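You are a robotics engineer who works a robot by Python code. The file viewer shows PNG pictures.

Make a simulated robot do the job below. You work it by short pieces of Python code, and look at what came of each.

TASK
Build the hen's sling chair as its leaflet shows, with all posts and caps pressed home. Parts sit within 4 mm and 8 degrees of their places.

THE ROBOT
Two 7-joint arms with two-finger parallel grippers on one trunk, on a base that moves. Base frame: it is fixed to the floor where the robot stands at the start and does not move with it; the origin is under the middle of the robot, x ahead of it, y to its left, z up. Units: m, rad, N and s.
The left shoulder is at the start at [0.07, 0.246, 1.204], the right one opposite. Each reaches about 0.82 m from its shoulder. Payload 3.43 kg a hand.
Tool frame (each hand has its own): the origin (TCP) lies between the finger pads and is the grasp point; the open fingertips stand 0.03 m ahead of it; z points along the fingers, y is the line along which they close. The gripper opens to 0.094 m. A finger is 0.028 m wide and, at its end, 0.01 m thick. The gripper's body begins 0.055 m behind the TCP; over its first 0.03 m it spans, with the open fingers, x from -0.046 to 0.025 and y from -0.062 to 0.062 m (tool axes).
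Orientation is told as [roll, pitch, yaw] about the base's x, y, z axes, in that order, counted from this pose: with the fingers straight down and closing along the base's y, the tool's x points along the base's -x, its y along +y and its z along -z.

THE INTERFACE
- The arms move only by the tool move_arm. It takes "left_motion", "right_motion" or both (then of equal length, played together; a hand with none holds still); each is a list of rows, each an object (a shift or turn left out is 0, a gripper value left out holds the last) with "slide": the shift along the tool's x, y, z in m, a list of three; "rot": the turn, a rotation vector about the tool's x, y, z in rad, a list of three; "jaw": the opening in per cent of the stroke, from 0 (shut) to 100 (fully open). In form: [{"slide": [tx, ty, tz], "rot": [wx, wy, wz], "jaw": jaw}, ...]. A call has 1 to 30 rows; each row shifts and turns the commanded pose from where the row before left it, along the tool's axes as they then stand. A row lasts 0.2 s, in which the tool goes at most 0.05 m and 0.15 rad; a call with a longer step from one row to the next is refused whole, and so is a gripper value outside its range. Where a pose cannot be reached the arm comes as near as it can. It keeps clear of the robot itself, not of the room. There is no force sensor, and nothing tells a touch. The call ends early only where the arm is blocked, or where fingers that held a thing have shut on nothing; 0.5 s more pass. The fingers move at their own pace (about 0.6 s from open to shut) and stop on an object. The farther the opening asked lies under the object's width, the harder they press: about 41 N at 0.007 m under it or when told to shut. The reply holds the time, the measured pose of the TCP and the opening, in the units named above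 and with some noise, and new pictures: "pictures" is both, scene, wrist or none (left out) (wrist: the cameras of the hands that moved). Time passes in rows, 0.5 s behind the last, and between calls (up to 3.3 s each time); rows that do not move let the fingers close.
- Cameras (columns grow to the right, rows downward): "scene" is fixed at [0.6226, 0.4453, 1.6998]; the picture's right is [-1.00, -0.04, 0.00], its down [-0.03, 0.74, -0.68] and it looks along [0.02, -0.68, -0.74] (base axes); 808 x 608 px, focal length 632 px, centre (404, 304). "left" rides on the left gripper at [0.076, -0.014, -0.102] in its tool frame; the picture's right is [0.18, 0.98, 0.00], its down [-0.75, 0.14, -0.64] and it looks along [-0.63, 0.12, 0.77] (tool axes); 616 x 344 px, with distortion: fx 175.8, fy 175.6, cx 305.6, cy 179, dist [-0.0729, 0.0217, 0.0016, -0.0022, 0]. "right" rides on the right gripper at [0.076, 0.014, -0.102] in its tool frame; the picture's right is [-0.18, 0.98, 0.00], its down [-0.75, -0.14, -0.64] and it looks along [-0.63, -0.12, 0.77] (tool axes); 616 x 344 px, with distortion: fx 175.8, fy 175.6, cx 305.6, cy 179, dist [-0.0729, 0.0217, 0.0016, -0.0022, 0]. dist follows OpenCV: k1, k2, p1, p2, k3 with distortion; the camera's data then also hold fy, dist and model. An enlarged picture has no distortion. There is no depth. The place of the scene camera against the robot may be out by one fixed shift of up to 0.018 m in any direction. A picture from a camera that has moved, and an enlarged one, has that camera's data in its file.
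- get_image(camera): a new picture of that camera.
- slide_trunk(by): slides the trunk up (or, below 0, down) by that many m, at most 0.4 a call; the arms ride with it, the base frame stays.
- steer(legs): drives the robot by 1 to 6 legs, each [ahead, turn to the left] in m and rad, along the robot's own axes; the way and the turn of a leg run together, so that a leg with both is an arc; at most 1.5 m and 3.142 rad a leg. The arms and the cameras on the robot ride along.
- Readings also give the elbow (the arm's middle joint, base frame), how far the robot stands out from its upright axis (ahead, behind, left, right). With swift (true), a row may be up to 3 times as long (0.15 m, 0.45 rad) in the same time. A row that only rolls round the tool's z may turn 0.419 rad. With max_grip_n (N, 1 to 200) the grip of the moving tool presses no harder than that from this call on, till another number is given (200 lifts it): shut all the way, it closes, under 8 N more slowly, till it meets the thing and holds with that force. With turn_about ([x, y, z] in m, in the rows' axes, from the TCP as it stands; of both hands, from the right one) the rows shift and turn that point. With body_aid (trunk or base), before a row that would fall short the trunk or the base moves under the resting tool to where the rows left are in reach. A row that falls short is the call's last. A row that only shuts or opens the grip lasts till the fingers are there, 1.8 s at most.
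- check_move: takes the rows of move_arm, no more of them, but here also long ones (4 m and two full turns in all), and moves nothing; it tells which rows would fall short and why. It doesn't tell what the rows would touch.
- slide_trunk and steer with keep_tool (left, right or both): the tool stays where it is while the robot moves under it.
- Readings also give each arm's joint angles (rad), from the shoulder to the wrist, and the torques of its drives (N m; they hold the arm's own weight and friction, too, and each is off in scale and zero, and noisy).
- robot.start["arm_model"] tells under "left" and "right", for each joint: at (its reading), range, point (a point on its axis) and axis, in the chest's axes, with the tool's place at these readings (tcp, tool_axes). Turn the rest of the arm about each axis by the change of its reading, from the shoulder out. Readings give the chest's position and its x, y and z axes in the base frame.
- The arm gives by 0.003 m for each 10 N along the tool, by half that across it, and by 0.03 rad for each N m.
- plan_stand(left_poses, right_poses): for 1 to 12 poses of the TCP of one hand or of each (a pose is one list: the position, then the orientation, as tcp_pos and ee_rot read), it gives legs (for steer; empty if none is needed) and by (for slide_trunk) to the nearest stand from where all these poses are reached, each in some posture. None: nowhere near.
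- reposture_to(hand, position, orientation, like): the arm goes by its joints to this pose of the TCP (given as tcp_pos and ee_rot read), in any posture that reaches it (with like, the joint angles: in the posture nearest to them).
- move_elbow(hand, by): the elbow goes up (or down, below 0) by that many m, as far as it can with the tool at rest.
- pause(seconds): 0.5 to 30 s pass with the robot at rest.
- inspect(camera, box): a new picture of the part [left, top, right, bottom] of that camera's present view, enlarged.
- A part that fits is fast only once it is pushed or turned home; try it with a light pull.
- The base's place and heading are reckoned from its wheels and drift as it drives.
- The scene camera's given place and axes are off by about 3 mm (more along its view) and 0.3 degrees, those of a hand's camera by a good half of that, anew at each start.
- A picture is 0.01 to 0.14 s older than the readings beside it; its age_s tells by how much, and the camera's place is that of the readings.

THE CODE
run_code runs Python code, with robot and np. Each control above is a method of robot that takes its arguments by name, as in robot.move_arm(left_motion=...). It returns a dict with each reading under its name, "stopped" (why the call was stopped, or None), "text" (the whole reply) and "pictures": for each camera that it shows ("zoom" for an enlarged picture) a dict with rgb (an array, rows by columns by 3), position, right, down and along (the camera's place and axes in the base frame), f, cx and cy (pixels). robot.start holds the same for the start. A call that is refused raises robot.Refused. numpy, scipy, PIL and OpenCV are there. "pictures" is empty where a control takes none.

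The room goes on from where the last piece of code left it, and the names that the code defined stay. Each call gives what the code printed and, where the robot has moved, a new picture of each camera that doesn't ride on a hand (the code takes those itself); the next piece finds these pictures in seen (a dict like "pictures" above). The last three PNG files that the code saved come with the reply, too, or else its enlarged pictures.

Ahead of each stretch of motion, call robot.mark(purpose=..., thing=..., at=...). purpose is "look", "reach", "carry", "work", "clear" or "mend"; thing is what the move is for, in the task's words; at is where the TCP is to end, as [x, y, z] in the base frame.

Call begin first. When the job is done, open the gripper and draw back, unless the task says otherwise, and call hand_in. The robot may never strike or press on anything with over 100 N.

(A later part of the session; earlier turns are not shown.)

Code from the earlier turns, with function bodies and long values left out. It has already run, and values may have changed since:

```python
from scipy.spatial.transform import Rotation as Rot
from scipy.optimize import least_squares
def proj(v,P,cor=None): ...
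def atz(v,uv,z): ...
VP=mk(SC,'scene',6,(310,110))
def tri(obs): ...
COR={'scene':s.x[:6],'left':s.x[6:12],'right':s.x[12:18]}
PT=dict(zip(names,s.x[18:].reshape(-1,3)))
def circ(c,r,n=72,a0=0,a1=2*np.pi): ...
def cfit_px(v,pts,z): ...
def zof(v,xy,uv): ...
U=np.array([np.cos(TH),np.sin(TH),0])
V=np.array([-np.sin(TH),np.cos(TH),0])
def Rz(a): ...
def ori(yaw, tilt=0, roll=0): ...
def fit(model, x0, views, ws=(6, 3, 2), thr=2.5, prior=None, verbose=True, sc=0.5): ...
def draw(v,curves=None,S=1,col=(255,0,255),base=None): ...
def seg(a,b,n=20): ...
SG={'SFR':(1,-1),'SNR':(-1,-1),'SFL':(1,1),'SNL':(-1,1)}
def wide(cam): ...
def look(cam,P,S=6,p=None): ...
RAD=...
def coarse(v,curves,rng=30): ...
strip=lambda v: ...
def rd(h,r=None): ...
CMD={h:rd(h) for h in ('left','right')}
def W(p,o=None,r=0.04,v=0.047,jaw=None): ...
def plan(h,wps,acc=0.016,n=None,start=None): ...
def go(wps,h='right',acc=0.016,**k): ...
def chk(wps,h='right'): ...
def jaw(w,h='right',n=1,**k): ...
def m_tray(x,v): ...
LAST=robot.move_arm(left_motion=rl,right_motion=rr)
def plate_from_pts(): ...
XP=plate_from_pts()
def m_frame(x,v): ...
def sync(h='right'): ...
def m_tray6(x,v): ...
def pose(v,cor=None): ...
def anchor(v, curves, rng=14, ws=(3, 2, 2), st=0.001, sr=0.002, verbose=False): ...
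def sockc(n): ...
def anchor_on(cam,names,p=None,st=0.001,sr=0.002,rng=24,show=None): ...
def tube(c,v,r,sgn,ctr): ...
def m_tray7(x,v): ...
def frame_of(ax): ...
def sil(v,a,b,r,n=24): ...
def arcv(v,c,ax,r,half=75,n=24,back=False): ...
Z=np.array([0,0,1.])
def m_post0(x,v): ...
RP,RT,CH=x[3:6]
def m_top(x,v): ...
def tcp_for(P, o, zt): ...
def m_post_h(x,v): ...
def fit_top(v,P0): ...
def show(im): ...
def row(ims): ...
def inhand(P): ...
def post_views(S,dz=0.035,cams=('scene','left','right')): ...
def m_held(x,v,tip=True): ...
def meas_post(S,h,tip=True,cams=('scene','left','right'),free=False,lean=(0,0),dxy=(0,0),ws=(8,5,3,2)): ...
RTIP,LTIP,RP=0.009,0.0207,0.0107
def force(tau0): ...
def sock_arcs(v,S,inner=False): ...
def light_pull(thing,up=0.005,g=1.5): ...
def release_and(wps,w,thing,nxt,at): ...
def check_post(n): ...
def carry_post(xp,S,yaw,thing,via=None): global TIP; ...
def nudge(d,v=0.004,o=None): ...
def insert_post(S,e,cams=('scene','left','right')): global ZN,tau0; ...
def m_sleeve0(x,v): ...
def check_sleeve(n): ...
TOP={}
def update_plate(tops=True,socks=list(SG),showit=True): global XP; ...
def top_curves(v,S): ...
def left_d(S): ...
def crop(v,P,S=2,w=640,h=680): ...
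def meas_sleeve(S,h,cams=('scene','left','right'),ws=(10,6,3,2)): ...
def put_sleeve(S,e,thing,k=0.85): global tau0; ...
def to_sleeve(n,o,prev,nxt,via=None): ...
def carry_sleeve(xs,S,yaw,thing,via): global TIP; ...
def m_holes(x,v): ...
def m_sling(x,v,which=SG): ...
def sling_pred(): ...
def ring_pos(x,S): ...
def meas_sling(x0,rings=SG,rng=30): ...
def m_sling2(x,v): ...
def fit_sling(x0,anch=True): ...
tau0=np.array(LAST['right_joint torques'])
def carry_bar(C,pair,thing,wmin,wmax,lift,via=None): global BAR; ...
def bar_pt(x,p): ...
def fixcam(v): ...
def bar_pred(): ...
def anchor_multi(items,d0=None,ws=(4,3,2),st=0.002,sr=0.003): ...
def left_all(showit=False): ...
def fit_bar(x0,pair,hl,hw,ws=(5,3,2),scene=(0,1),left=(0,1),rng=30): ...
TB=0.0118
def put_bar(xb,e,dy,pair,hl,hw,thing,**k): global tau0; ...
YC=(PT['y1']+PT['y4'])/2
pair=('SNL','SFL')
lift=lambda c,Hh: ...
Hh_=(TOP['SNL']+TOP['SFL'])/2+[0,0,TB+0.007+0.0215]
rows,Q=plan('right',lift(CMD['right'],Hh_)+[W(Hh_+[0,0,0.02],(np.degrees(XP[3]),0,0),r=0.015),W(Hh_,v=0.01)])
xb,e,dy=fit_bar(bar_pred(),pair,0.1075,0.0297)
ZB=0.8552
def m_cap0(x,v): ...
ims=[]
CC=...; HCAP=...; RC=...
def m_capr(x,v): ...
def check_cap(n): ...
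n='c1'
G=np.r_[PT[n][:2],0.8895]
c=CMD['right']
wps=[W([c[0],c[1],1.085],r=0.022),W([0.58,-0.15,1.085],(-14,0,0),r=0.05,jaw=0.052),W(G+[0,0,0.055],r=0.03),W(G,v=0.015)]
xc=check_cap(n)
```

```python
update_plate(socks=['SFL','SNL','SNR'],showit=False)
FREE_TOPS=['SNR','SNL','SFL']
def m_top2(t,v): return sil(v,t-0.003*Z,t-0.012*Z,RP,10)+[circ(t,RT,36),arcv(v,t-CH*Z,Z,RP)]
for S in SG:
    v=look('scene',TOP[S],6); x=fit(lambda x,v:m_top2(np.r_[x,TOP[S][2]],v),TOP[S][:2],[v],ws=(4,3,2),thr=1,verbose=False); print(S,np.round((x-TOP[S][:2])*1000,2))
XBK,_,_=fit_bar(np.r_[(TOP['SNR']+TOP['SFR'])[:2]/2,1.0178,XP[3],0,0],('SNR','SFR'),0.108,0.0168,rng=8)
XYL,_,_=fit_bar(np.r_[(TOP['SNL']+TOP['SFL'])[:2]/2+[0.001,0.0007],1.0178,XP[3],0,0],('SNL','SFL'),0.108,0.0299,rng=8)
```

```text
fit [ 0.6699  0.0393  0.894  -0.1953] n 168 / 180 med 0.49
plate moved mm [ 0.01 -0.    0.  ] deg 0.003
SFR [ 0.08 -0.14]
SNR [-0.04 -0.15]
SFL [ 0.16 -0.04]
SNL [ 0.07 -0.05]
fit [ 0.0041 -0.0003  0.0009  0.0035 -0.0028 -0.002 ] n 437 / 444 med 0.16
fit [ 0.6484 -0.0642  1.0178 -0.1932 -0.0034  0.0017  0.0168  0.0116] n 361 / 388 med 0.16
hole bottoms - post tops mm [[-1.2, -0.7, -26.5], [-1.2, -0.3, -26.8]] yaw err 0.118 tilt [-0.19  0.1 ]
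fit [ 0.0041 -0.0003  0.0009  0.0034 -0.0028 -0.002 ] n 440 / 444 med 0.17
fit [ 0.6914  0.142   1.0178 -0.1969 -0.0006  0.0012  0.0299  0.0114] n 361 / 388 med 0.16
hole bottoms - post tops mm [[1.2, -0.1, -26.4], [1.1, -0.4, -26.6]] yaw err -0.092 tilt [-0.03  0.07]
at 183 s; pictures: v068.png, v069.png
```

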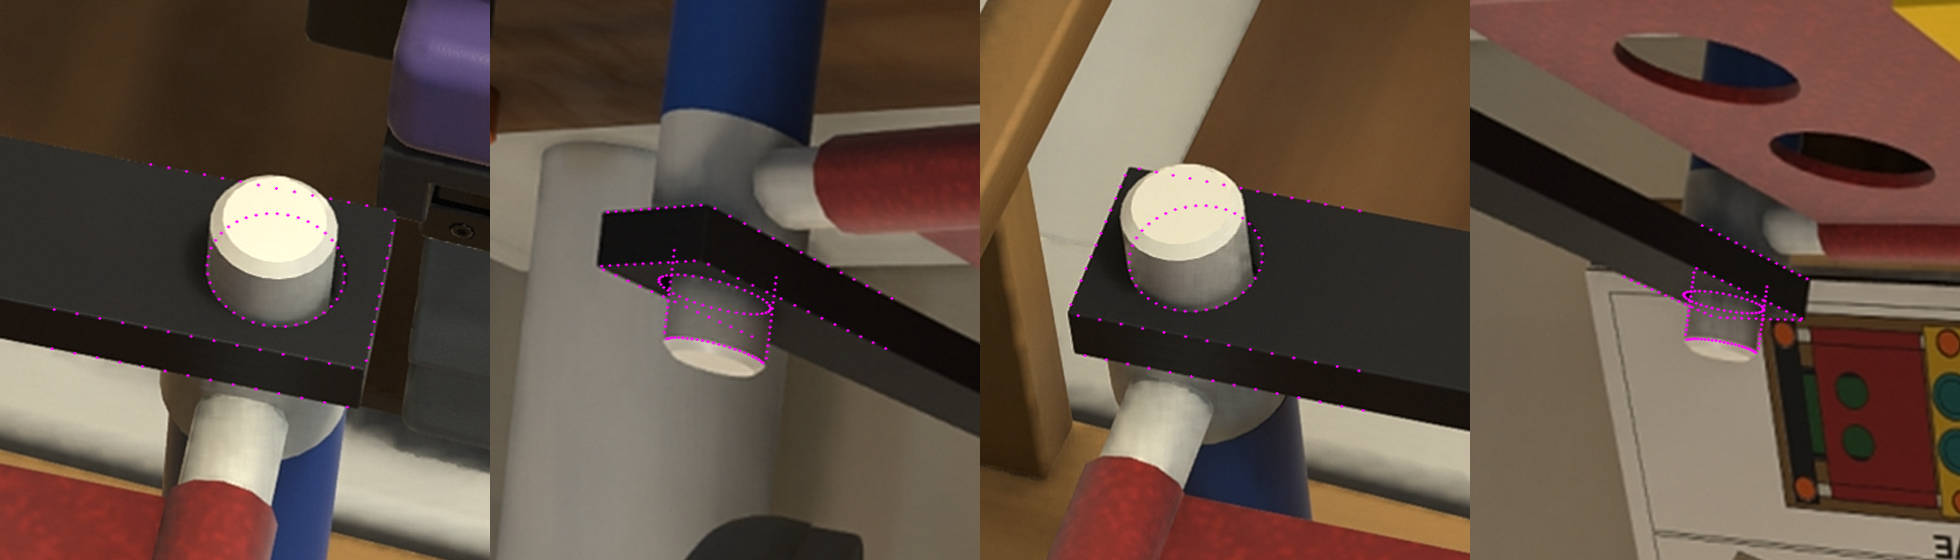

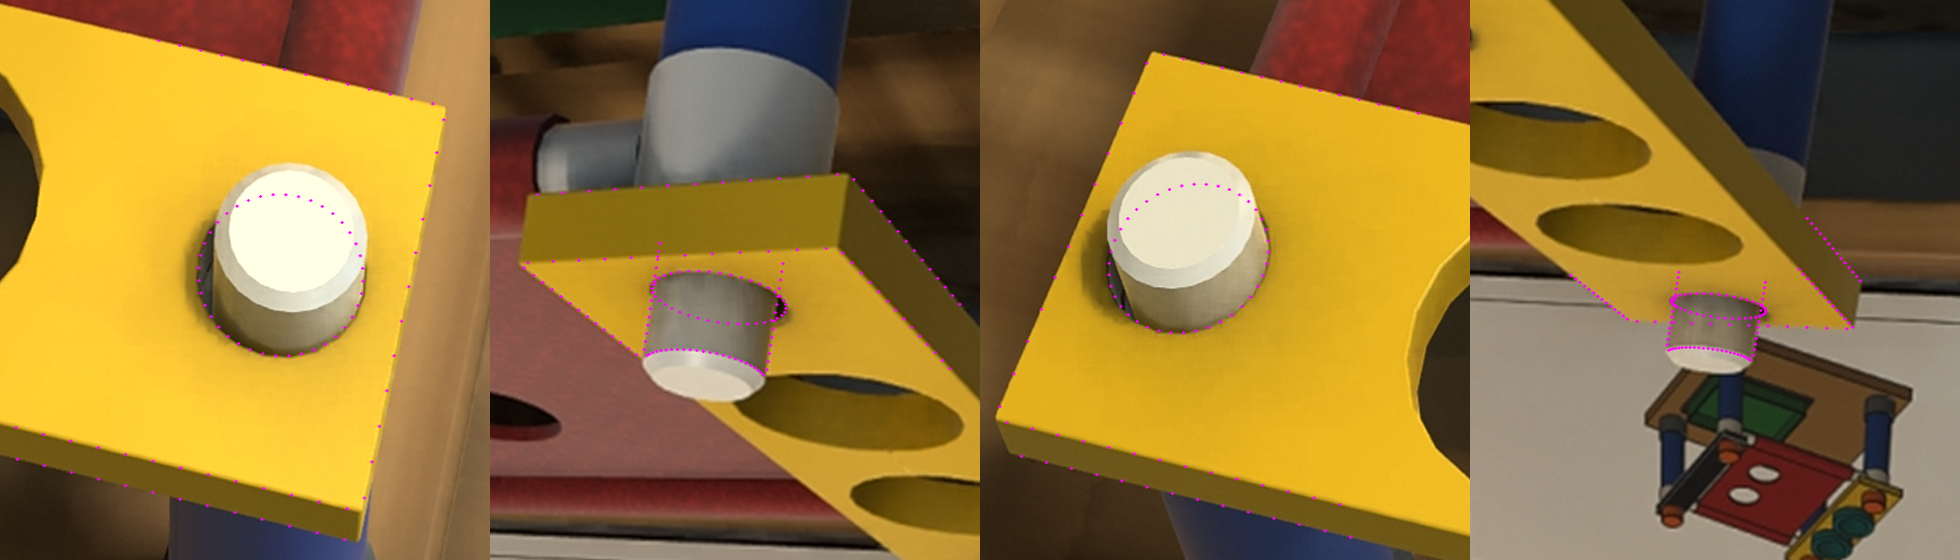

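```python
def carry_cap(xc,S,yaw,thing,lift):
    global CAP
    CAP=inhand(xc-HCAP*Z); CAP[1]=0
    c=CMD['right']; o1=(yaw,c[4],0); Hh=TOP[S]+[0,0,0.0075]-ori(*o1)@CAP
    wps=lift(c,Hh)+[W(Hh+[0,0,0.02],o1,r=0.015),W(Hh,v=0.01)]
    assert 'every row' in chk(wps)
    jaw(0); assert 0.026<LAST['right_grip_width']<0.032
    robot.mark(purpose='carry',thing=thing,at=(Hh-[0,0,0.022]).tolist()); go(wps)
def bar_curves(v,S):
    X=XBK if S[2]=='R' else XYL; s=SG[S][0]; hw=X[6]; t=TOP[S]
    cs=[seg([s*0.09-0.07 if s>0 else -0.106,g*hw,0],[s*0.09-0.012 if s>0 else -0.098,g*hw,0],20 if s>0 else 8) for g in (1,-1)]
    if s<0: cs.append(seg([-0.108,-hw+0.002,0],[-0.108,hw-0.002,0],20))
    if S=='SFL': cs.append(circ([0.031,0,0],0.023,48))
    cs=[bar_pt(X,q) for q in cs]+[arcv(v,bar_pt(X,[s*0.09,0,0]),Z,0.0118,70)]
    return cs
def meas_cap(S,h,dxy=(0,0),cams=('scene','left','right'),rng=14,ws=(5,3,2)):
    P=TOP[S]+[dxy[0],dxy[1],h]; vv=[]
    yaw=np.radians(rd('right')[3]); fy=np.array([-np.sin(yaw),np.cos(yaw),0])
    def model(x,v):
        ax=np.array([x[3],x[4],1.]); b=np.array(x[:3]); t=b+HCAP*ax
        if v['cam']=='right': return [arcv(v,t,ax,RC-CC,60),arcv(v,t,ax,RC-CC,60,back=True),arcv(v,t-CC*ax,ax,RC,55),arcv(v,b,ax,RC,55)]
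        # only the part that faces the gap between the fingers
        d=pose(v)[1]-b; fx=np.cross(fy,Z); fx=fx*np.sign(fx@d); d[2]=0; d/=np.linalg.norm(d)
        a0=np.arctan2(*(fx+d)[1::-1]); a=a0+np.radians(np.linspace(-32,32,20)); rr=np.stack([np.cos(a),np.sin(a),-x[3]*np.cos(a)-x[4]*np.sin(a)],1)
        return [b+RC*rr,t-CC*ax+RC*rr]
    x0=np.r_[P,0,0]
    for cam in cams:
        v=look(cam,TOP[S]+[0,0,0.004 if cam!='right' else -0.01],6 if cam!='right' else 3)
        if cam=='left': v['d']=left_all()
        if cam=='right': print('right anchor',anchor(v,bar_curves(v,S),rng=12,st=0.0015))
        else: v['anch']=[proj(v,c) for c in sil(v,TOP[S]-0.003*Z,TOP[S]-0.012*Z,RP,10)]
        vv.append(v)
    ob=[(v,proj(v,P)+coarse(v,model(x0,v),rng if v['cam']!='left' else 8)) for v in vv if v['cam']!='scene']
    x0[:3]=tri(ob)
    x=fit(model,x0,vv,ws=ws,thr=1.2,prior=lambda x:x[3:]/0.02); e=x[:3]-TOP[S]
    print('cap bottom - post top mm',np.round(e*1000,2),'lean',np.round(np.degrees(x[3:]),2))
    show(row([crop(v,TOP[S],{'scene':2,'left':3,'right':1.9}[v['cam']],660,650) for v in vv])); return x,e
S='SFR'
carry_cap(xc,S,-30,'first orange cap',lambda c,Hh:[W(c[:3]+[0.004,-0.008,0.06],r=0.04),W([0.62,-0.175,Hh[2]+0.02],(-20,0,0),r=0.05)])
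x,e=meas_cap(S,0.006)
```

```text
13 rows: every row is in reach
right t 184.0 stop None tcp [ 0.499  -0.1569  0.8885] [-13.87   0.11  -0.06] err mm [ 0.9 -0.8 -1. ] deg [ 0.13  0.11 -0.06] w 0.028 
   q [2.353, 0.405, -0.361, 2.321, 0.201, 0.056, 0.019] tau [8.88, -6.05, -1.01, -0.81, 0.03, 0.02, 0.04] chest [0.0565, 0.0151, 1.2502]
right t 187.1 stop None tcp [ 0.7382 -0.0812  1.0719] [-29.79  -0.     0.06] err mm [-0.6  0.6 -1.4] deg [ 0.21 -0.    0.06] w 0.028 
   q [2.382, 0.103, -0.435, 1.491, 0.576, -1.093, 0.798] tau [14.79, -4.74, -2.36, -4.68, -0.08, 0.15, 0.02] chest [0.0565, 0.0151, 1.2502]
fit [ 0.0041 -0.0004  0.0007  0.0032 -0.0028 -0.002 ] n 442 / 444 med 0.17
right anchor [ 0.     -0.0027  0.0003  0.0005 -0.0002  0.0006]
fit [ 0.7352 -0.0788  1.0395 -0.0042  0.0056] n 163 / 176 med 0.22
cap bottom - post top mm [-2.66  2.44  6.7 ] lean [-0.24  0.32]
at 187 s; pictures: scene, v070.png
```

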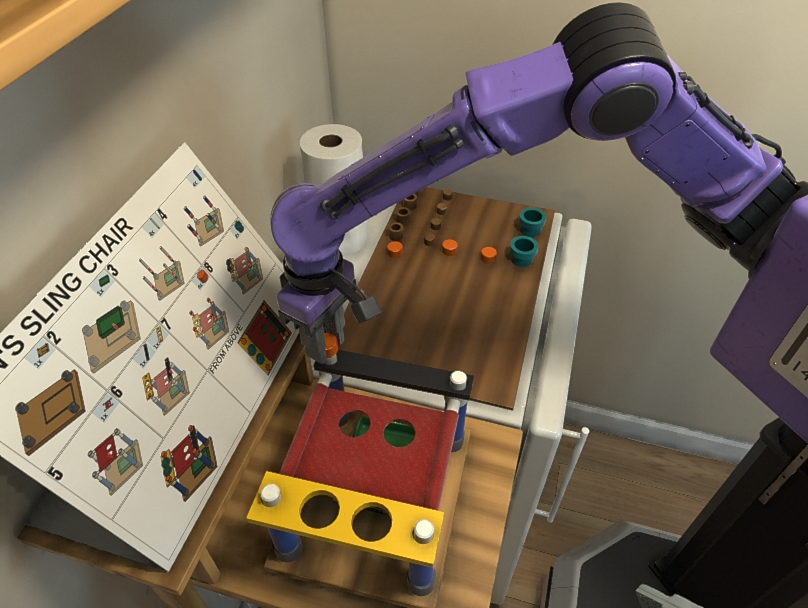

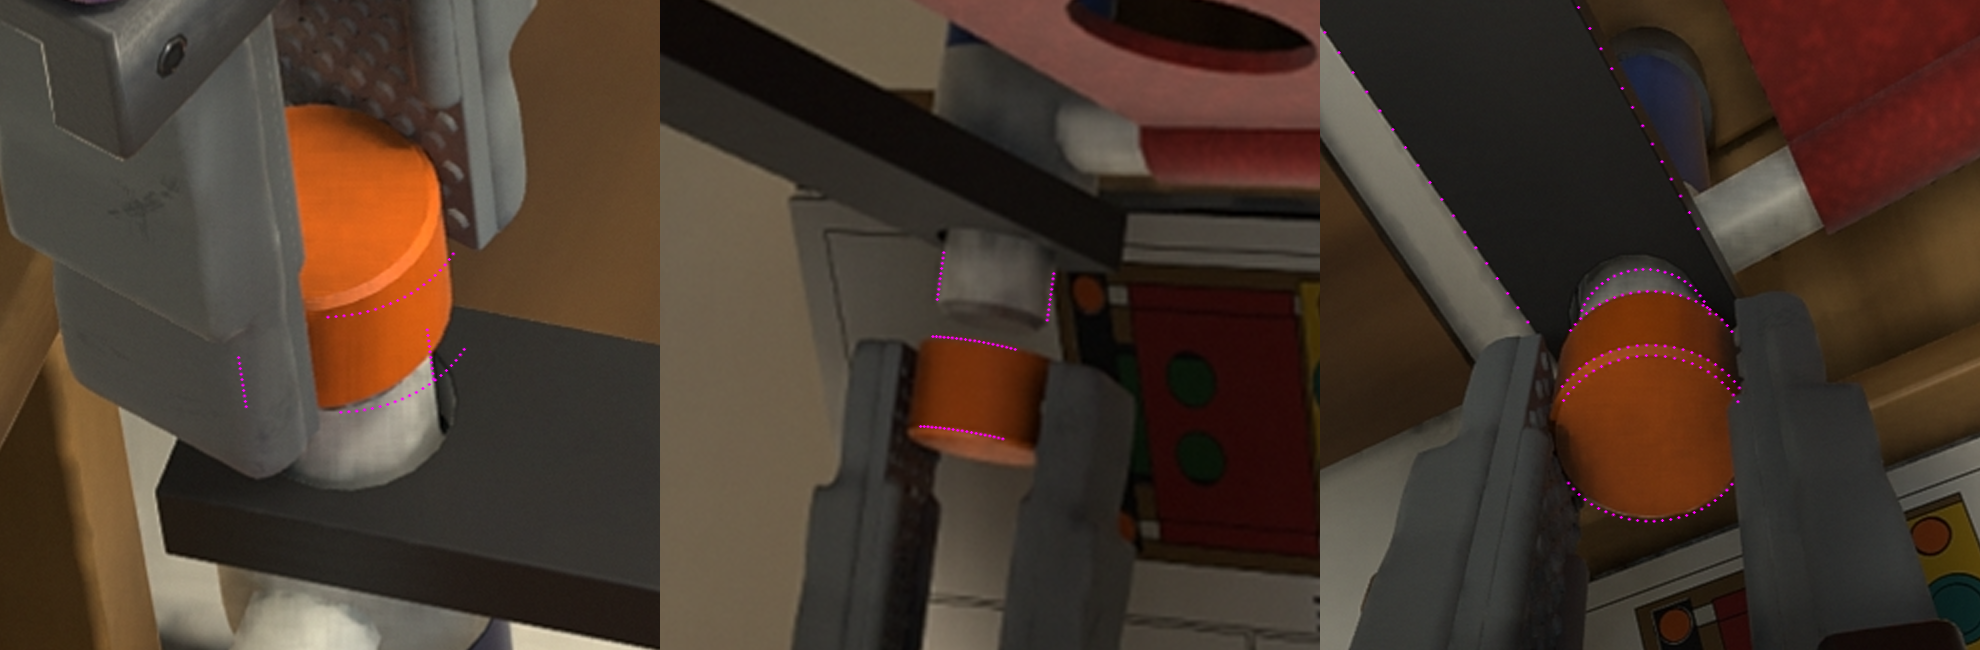

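```python
ZC=1.006-0.0095
HS_={}
for n,sx in (('hN',-1),('hF',1)):
    P=np.r_[XP[:2],ZC]+Rz(XP[3])@[sx*0.03,-0.025,0]; v=look('scene',P,6)
    x=fit(lambda x,v:[arcv(v,np.r_[x,ZC],Z,0.0209,110,48)],P[:2],[v],ws=(6,3,2)); PT[n]=np.r_[x,ZC]; RAD[n]=(0.0209,); print(n,(PT[n]-P)*1000)
for n,sx in (('yN',-1),('yF',1)): PT[n]=bar_pt(XYL,[sx*0.031,0,0]); RAD[n]=(0.023,)
def right_d(S,feats):
    p=wide('right'); it=[]
    for n in feats:
        v=look('right',PT[n],3,p); it.append((v,[arcv(v,PT[n],Z,RAD[n][0],120,48)]))
    v=look('right',TOP[S]-0.01*Z,3,p); cs=bar_curves(v,S); it.append((v,cs[:-1]+[cs[-1][4:-4]]))
    vv=[v for v,c in it]
    for v,c in it: v['cs']=c
    Rm,t=pose(vv[0]); ob=[(v,c[0].mean(0),proj(v,c[0].mean(0))+coarse(v,c,14)) for v,c in it[:-1]]
    s=least_squares(lambda x:np.concatenate([(proj(v,P,{'right':COR['right']+x})-uv)/0.7 for v,P,uv in ob]+[x[:3]/0.0015,x[3:]/0.002]),np.zeros(6),x_scale=0.001)
    def model(x,v):
        Rd=Rot.from_rotvec(x[3:]).as_matrix(); return [((((c-t)@Rm)-x[:3])@Rd)@Rm.T+t for c in v['cs']]
    return fit(model,s.x,vv,ws=(4,3,2),thr=1.5,prior=lambda x:np.r_[x[:3]/0.0015,x[3:]/0.002])
FEAT={'SFR':['hF'],'SNR':['hN'],'SFL':['yF'],'SNL':[]}
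def meas_cap(S,h,dxy=(0,0),cams=('scene','left','right'),rng=14,ws=(5,3,2),img=True):
    P=TOP[S]+[dxy[0],dxy[1],h]; vv=[]
    yaw=np.radians(rd('right')[3]); fy=np.array([-np.sin(yaw),np.cos(yaw),0])
    def model(x,v):
        ax=np.array([x[3],x[4],1.]); b=np.array(x[:3]); t=b+HCAP*ax
        if v['cam']=='right': return [arcv(v,t,ax,RC-CC,60),arcv(v,t,ax,RC-CC,60,back=True),arcv(v,t-CC*ax,ax,RC,55),arcv(v,b,ax,RC,55)]
        d=pose(v)[1]-b; fx=np.cross(fy,Z); fx=fx*np.sign(fx@d); d[2]=0; d/=np.linalg.norm(d)
        a0=np.arctan2(*(fx+d)[1::-1]); a=a0+np.radians(np.linspace(-40,40,24)); rr=np.stack([np.cos(a),np.sin(a),-x[3]*np.cos(a)-x[4]*np.sin(a)],1)
        return [b+RC*rr,t-CC*ax+RC*rr]
    x0=np.r_[P,0,0]
    for cam in cams:
        v=look(cam,TOP[S]+[0,0,0.004 if cam!='right' else -0.01],6 if cam!='right' else 3)
        if cam=='left': v['d']=left_all()
        if cam=='right': v['d']=right_d(S,FEAT[S]); v['anch']=[proj(v,c) for c in bar_curves(v,S)]
        else: v['anch']=[proj(v,c) for c in sil(v,TOP[S]-0.003*Z,TOP[S]-0.012*Z,RP,10)]
        vv.append(v)
    ob=[(v,proj(v,P)+coarse(v,model(x0,v),rng if v['cam']!='left' else 5)) for v in vv if v['cam']!='scene']
    x0[:3]=tri(ob)
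    x=fit(model,x0,vv,ws=ws,thr=1.2,prior=lambda x:x[3:]/0.02); e=x[:3]-TOP[S]
    print('cap bottom - post top mm',np.round(e*1000,2),'lean',np.round(np.degrees(x[3:]),2))
    if img: show(row([crop(v,TOP[S],{'scene':2,'left':3,'right':1.9}[v['cam']],660,650) for v in vv]))
    return x,e
x,e=meas_cap(S,0.007)
```

```text
fit [0.6362 0.0196] n 48 / 48 med 0.32
hN [ 0.5376 -0.966   0.    ]
fit [0.6951 0.008 ] n 48 / 48 med 0.3
hF [ 0.589  -0.9555  0.    ]
fit [ 0.0041 -0.0004  0.0007  0.0032 -0.0029 -0.0019] n 438 / 444 med 0.17
fit [ 0.0016 -0.0005  0.0009  0.0001 -0.0003  0.002 ] n 79 / 104 med 0.18
fit [ 0.7384 -0.0793  1.039  -0.0054 -0.003 ] n 185 / 192 med 0.2
cap bottom - post top mm [0.59 1.88 6.2 ] lean [-0.31 -0.17]
at 187 s; pictures: v071.png
```

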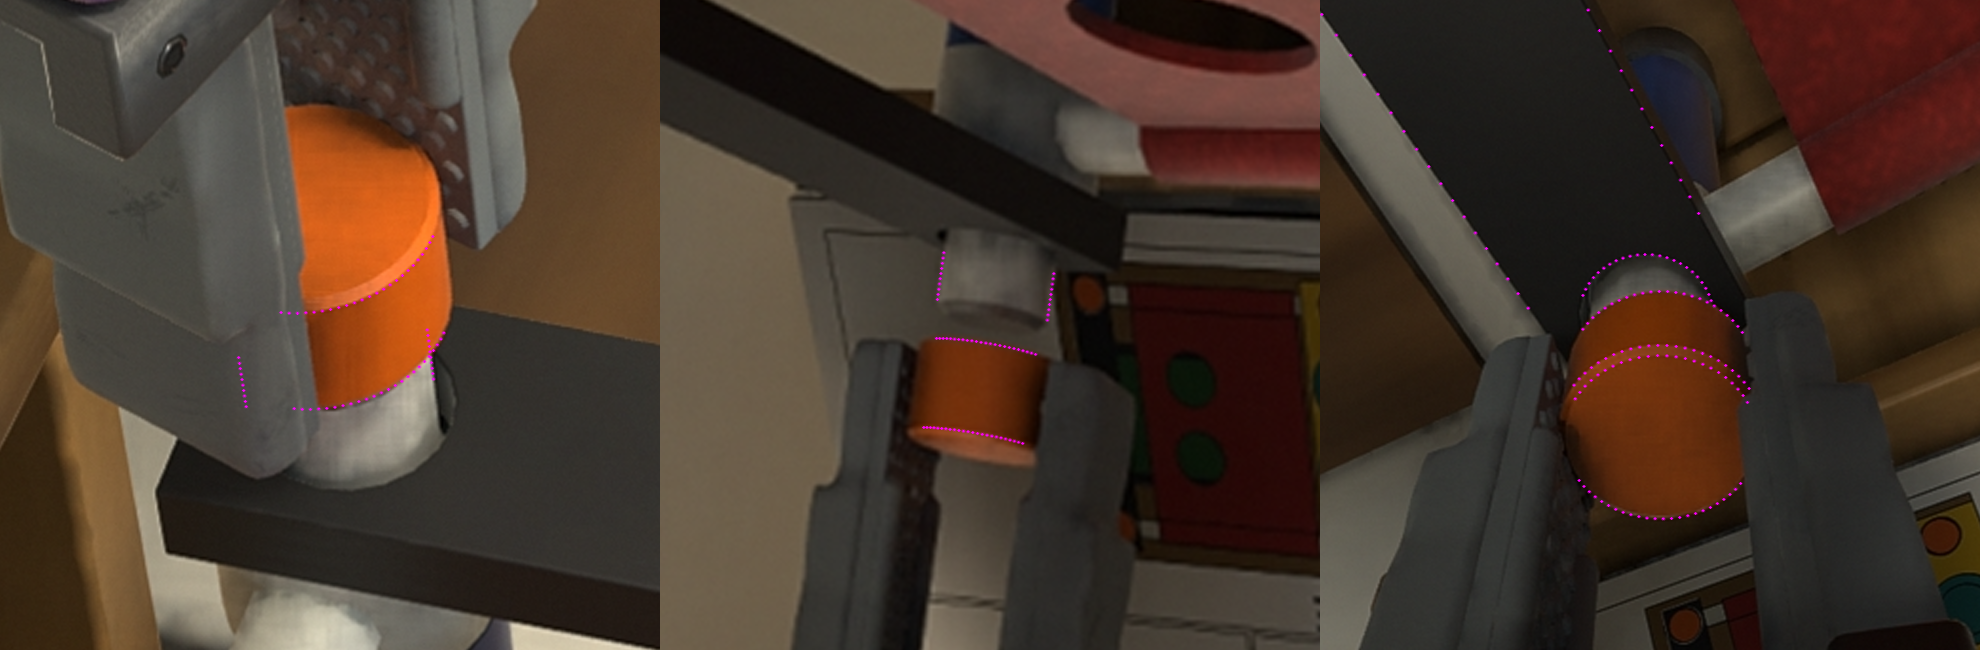

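```python
def put_cap(S,e,thing,cams=('scene','left','right'),extra=0.009):
    global tau0
    robot.mark(purpose='work',thing=thing+' onto its post',at=(rd('right')[:3]-[e[0],e[1],e[2]+0.015]).tolist())
    tau0=np.array(LAST['right_joint torques']); c=CMD['right'][:3].copy(); k=0.85
    go([W(c+[-k*e[0],-k*e[1],-max(0,e[2]-0.003)],r=0.001,v=0.003),W(c+[-k*e[0],-k*e[1],-e[2]-0.004],v=0.003)]); print('F',force(tau0))
    x,e1=meas_cap(S,-0.004,cams=cams)
    assert e1[2]<-0.002 and np.hypot(*e1[:2])<0.0015
    nudge([-0.8*e1[0],-0.8*e1[1],-(0.0145+e1[2])-extra],v=0.005); print('F',force(tau0))
    return meas_cap(S,-0.0142,cams=cams)
x,e=put_cap(S,e,'first orange cap')
```

```text
right t 188.4 stop None tcp [ 0.7375 -0.0834  1.0622] [-29.79  -0.     0.06] err mm [-0.8 -0.  -0.9] deg [ 0.21 -0.    0.06] w 0.028 
   q [2.365, 0.113, -0.433, 1.491, 0.571, -1.068, 0.782] tau [14.71, -4.72, -2.51, -4.78, 0.0, 0.14, 0.02] chest [0.0564, 0.0151, 1.2502]
F [ 0.7 -0.1 -0.1]
fit [ 0.004  -0.0003  0.0008  0.0032 -0.0028 -0.0019] n 440 / 444 med 0.17
fit [ 0.001  -0.0023  0.0013  0.0004 -0.0005  0.0021] n 77 / 104 med 0.24
fit [ 0.7388 -0.0822  1.0288 -0.0027 -0.0002] n 190 / 192 med 0.14
cap bottom - post top mm [ 0.96 -0.94 -4.  ] lean [-0.15 -0.01]
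right t 189.8 stop None tcp [ 0.7381 -0.0835  1.0535] [-29.79   0.11   0.17] err mm [ 0.5 -0.9  9.9] deg [0.21 0.11 0.17] w 0.028 
   q [2.337, 0.122, -0.426, 1.48, 0.567, -1.044, 0.773] tau [7.39, -2.14, -0.91, -1.11, 0.21, 0.03, 0.05] chest [0.0544, 0.016, 1.2497]
F [  4.    0.2 -16.2]
fit [ 0.0024 -0.0018  0.0016 -0.002  -0.0022 -0.0013] n 439 / 444 med 0.17
fit [ 0.0007 -0.0006  0.0003  0.0003  0.0014 -0.0009] n 73 / 104 med 0.62
fit [ 0.7389 -0.0816  1.0188 -0.0024 -0.0023] n 183 / 192 med 0.2
cap bottom - post top mm [  1.09  -0.38 -14.1 ] lean [-0.14 -0.13]
at 190 s; pictures: scene, v072.png, v073.png
```

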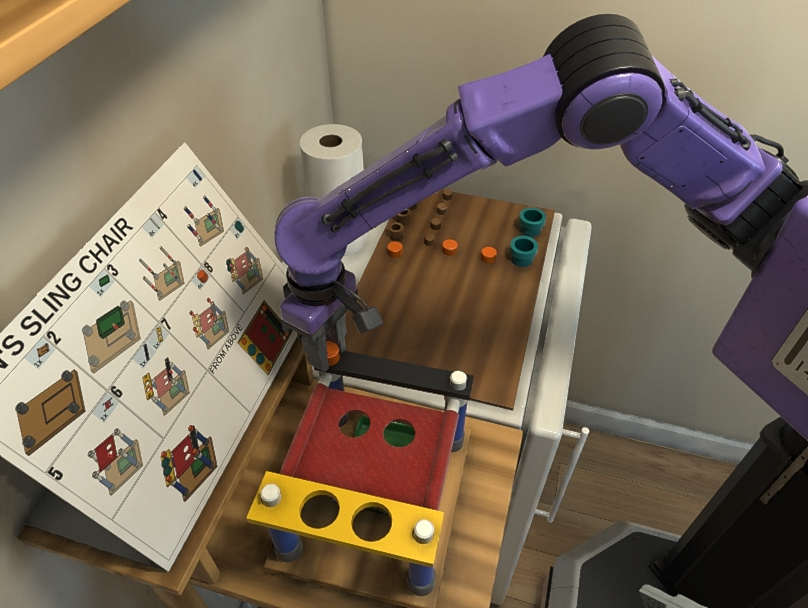

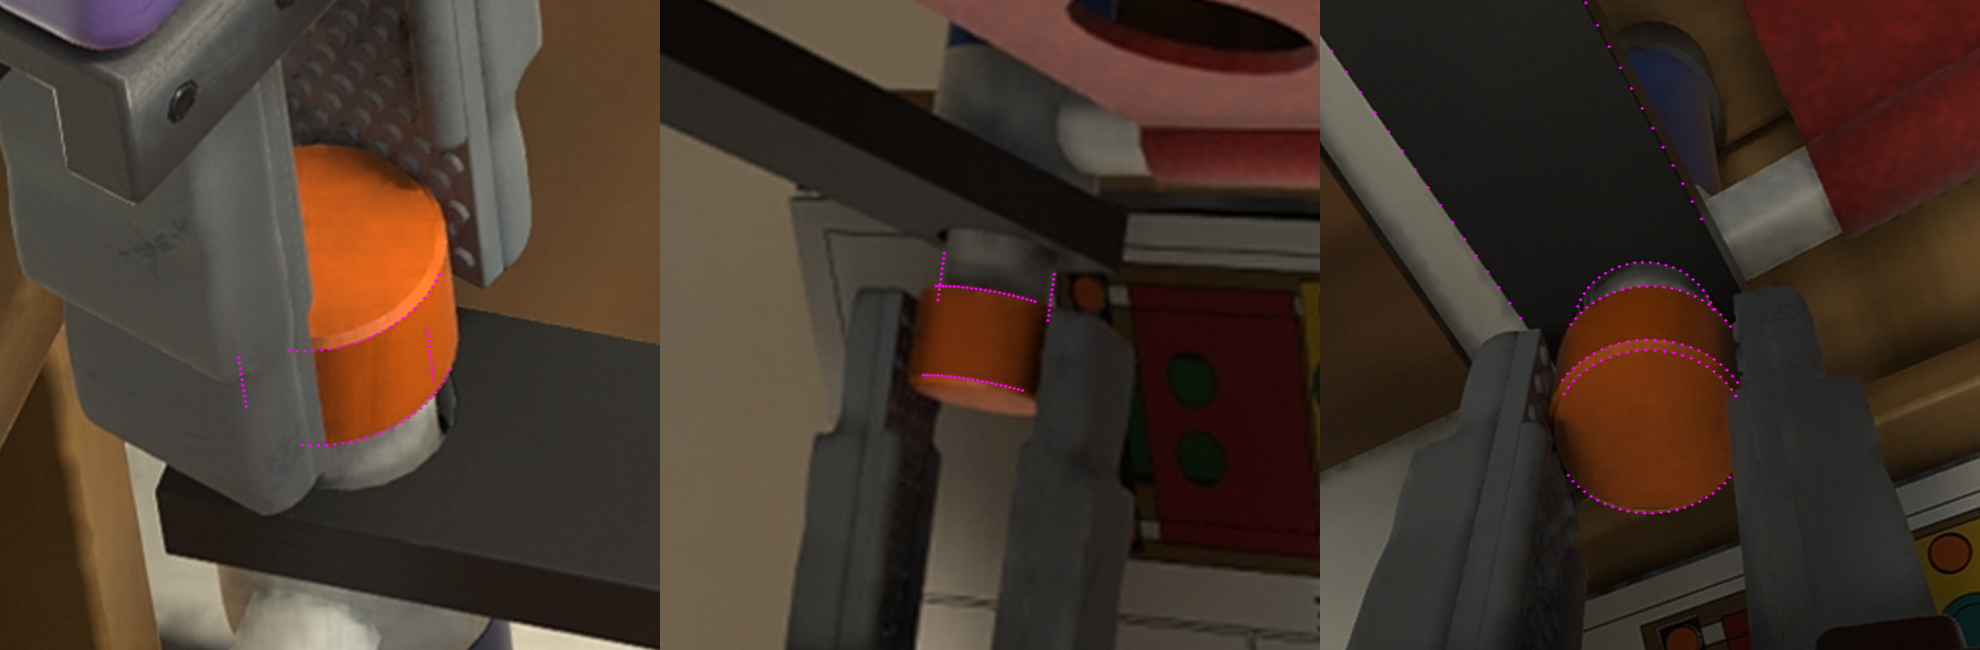

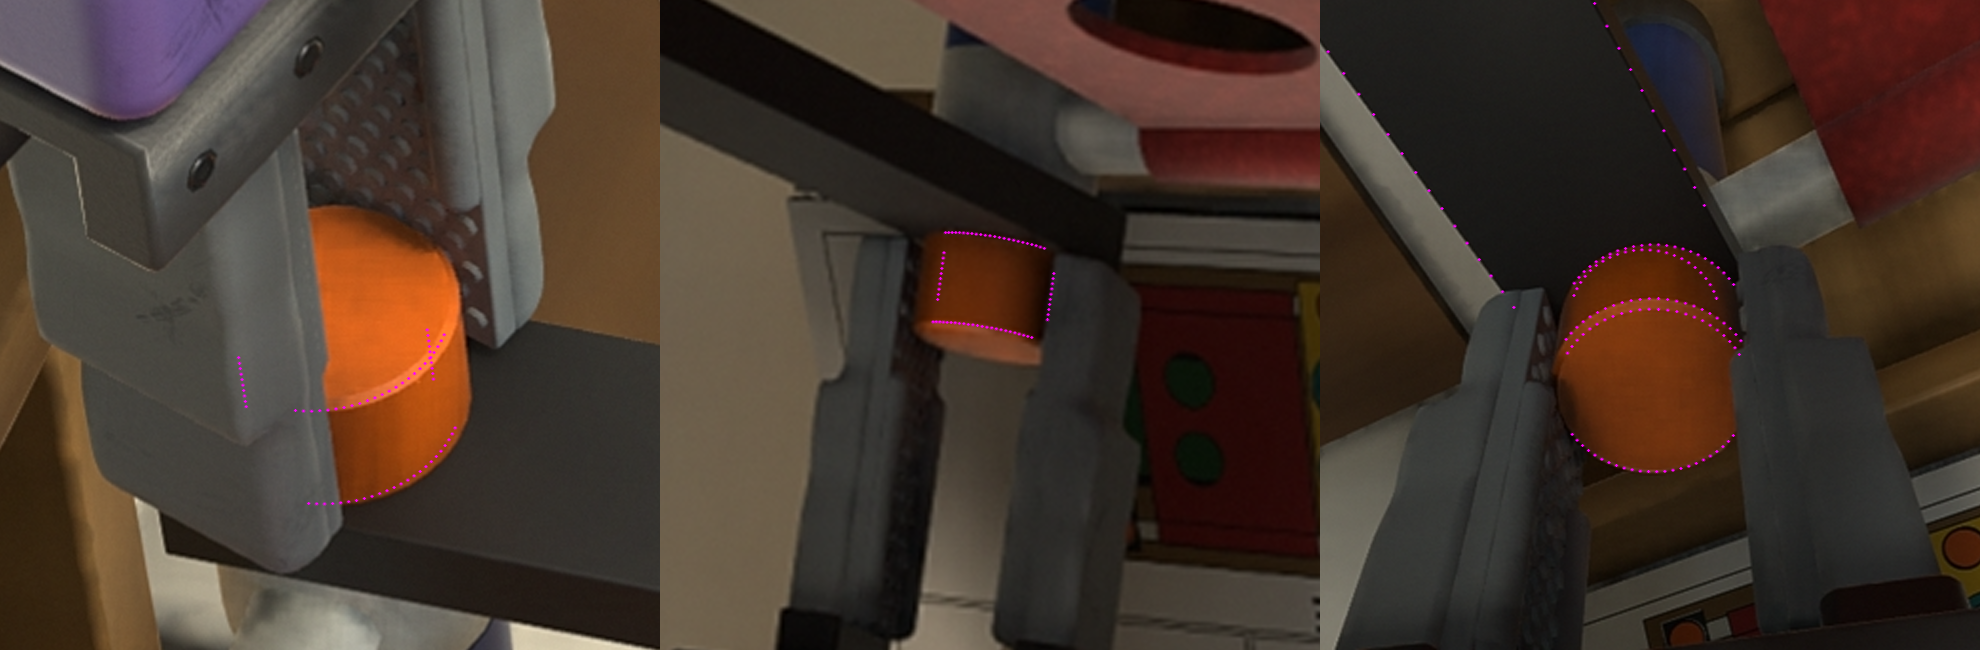

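```python
light_pull('first orange cap',up=0.0038,g=1.0); print('F',force(tau0))
x,e=meas_cap(S,-0.0135)
```

```text
right t 190.6 stop None tcp [ 0.7382 -0.0835  1.0536] [-29.74  -0.     0.17] err mm [ 0.6 -0.9  0.1] deg [ 0.26 -0.    0.17] w 0.028 
   q [2.351, 0.117, -0.426, 1.497, 0.567, -1.038, 0.771] tau [15.53, -6.27, -1.66, -4.14, 0.26, -0.32, 0.02] chest [0.0584, 0.0148, 1.2493]
right t 191.8 stop None tcp [ 0.7377 -0.0836  1.0552] [-29.97   0.17  -0.11] err mm [ 0.1 -1.  -2.1] deg [ 0.03  0.17 -0.11] w 0.029 
   q [2.353, 0.108, -0.428, 1.497, 0.565, -1.047, 0.785] tau [17.35, -7.21, -2.02, -5.49, 0.48, -0.17, 0.03] chest [0.0584, 0.0145, 1.2496]
F [-4.6  3.4  6.9]
fit [ 0.003  -0.0015  0.0009  0.0014 -0.0019 -0.0034] n 441 / 444 med 0.17
fit [ 0.0008 -0.0002  0.0013  0.      0.0004  0.0005] n 72 / 104 med 0.47
fit [ 0.7383 -0.0815  1.0187 -0.0017 -0.0009] n 188 / 192 med 0.18
cap bottom - post top mm [  0.44  -0.3  -14.17] lean [-0.1  -0.05]
at 192 s; pictures: scene, v074.png
```

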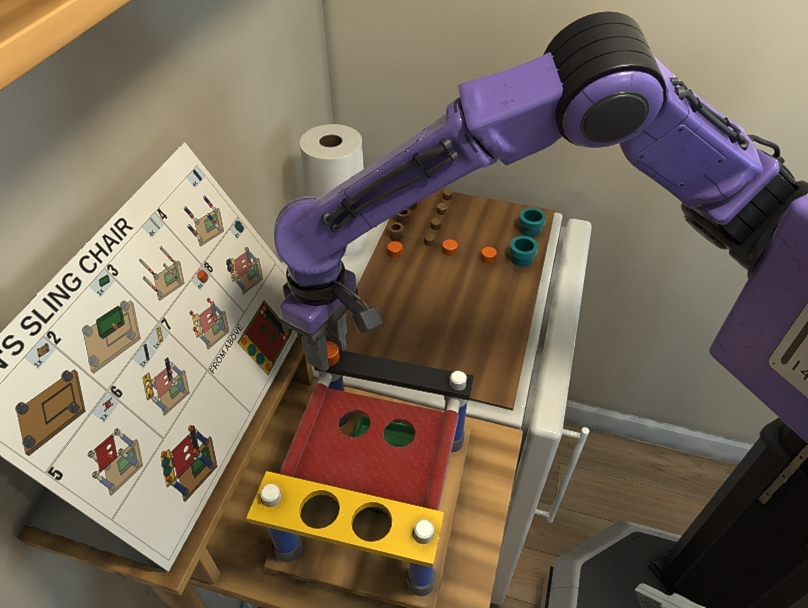

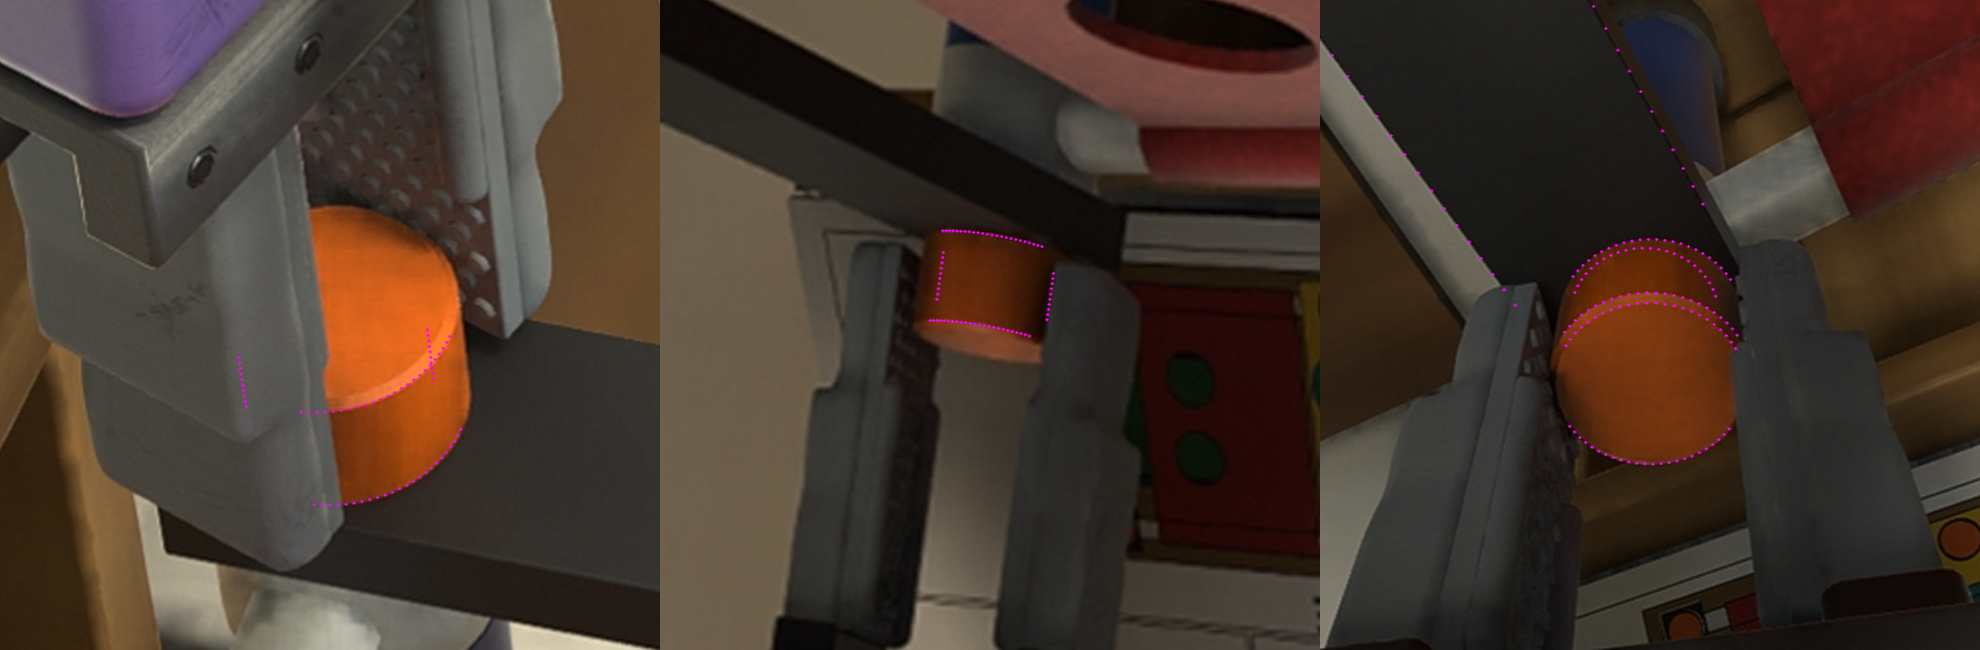

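```python
for n in ['c2','c3','c4']:
    v=look('scene',PT[n],6); x=fit(lambda x,v:m_cap0(np.r_[x,HCAP,RC,CC],v),PT[n][:2],[v],ws=(4,3,2),thr=1); PT[n]=np.r_[x[:2],ZB+HCAP]
cr,rr=cfit_px(VP,[(22,800),(80,860),(180,880),(280,852),(342,775)],ZB-0.006); print('roll',cr,rr,zof(VP,cr,(124,186)),np.linalg.norm((cr-PT['c4'])[:2])-rr)
def to_cap(n,o,prev,nxt,via,dz=0):
    G=tcp_for(np.r_[PT[n][:2],0.8897-0.022+dz],o,0.022); c=CMD['right']
    wps=[W([c[0],c[1],1.09],r=0.018),W([via[0],via[1],1.09],(via[2],o[1],0),r=0.05),W(G+[0,0,0.06],o,r=0.035),W(G,v=0.015)]
    assert 'every row' in chk(wps)
    release_and(wps,0.052,prev,nxt,G)
    old=XP.copy(); update_plate(socks=['SFL','SNL','SNR'],showit=False); follow(old)
    return check_cap(n)
def follow(old):
    T=lambda p:np.r_[XP[:2],0]+Rz(XP[3]-old[3])@(np.array(p)-np.r_[old[:2],0])
    for X in (XBK,XYL): X[:3]=T(X[:3]); X[3]+=XP[3]-old[3]
    for n in ('hN','hF','yN','yF'): PT[n]=T(PT[n])
def seated_cap(S):
    vv=[look('scene',TOP[S],6),look('left',TOP[S],6)]; vv[1]['d']=left_all()
    def model(x,v):
        b=np.array(x[:3]); ax=np.array([x[3],x[4],1]); t=b+HCAP*ax
        return [arcv(v,t,ax,RC-CC,179,48),arcv(v,t-CC*ax,ax,RC,75),arcv(v,b,ax,RC,75)]+sil(v,b+0.002*ax,t-0.003*ax,RC,12)
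    x=fit(model,np.r_[TOP[S]-0.0142*Z,0,0],vv,ws=(4,3,2),thr=1); print(S,'cap - post top',np.round((x[:3]-TOP[S])*1000,2),np.round(np.degrees(x[3:]),2))
    return row([crop(v,TOP[S],2 if v['cam']=='scene' else 3,440,440) for v in vv])
xc=to_cap('c3',(-30,0,0),'first orange cap','second orange cap',(0.71,-0.15,-30))
show(seated_cap('SFR'))
```

```text
fit [ 0.4844 -0.4656] n 100 / 100 med 0.1
fit [ 0.5604 -0.4846] n 100 / 100 med 0.09
fit [ 0.6685 -0.4738] n 100 / 100 med 0.12
roll [ 0.7832 -0.5196  0.8492] 0.05491769421946293 (np.float64(1.0782207847263143), array([ 0.8983, -0.0866])) 0.0686258621422863
17 rows: every row is in reach
right t 192.6 stop None tcp [ 0.7364 -0.0806  1.056 ] [-29.97   0.17  -0.23] err mm [-1.2  2.  -1.3] deg [ 0.03  0.17 -0.23] w 0.0517 
   q [2.353, 0.108, -0.428, 1.492, 0.567, -1.054, 0.789] tau [14.76, -5.44, -2.62, -4.76, 0.04, -0.09, 0.06] chest [0.0582, 0.0149, 1.2496]
right t 196.6 stop None tcp [ 0.5601 -0.4854  0.8893] [-29.97  -0.     0.  ] err mm [-0.3 -0.8 -0.4] deg [ 0.03 -0.    0.  ] w 0.0517 
   q [2.637, 1.007, -1.075, 1.567, 0.298, -0.576, -0.236] tau [3.69, -19.04, -1.41, -3.14, -0.06, 0.14, 0.04] chest [0.0573, 0.0153, 1.251]
fit [ 0.6699  0.0393  0.894  -0.195 ] n 169 / 180 med 0.48
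plate moved mm [0.03 0.03 0.  ] deg 0.017
fit [ 0.5607 -0.4852  0.874 ] n 64 / 64 med 0.16
cap - expected mm [ 0.4 -0.6  0.8] in tool [-0.4  0.5 15.3]
fit [ 0.0029 -0.0015  0.0008  0.0015 -0.0019 -0.0034] n 439 / 444 med 0.18
fit [ 0.7381 -0.0818  1.0184  0.0006 -0.0028] n 240 / 240 med 0.21
SFR cap - post top [  0.18  -0.6  -14.4 ] [ 0.03 -0.16]
at 197 s; pictures: scene, v075.png, v076.png
```

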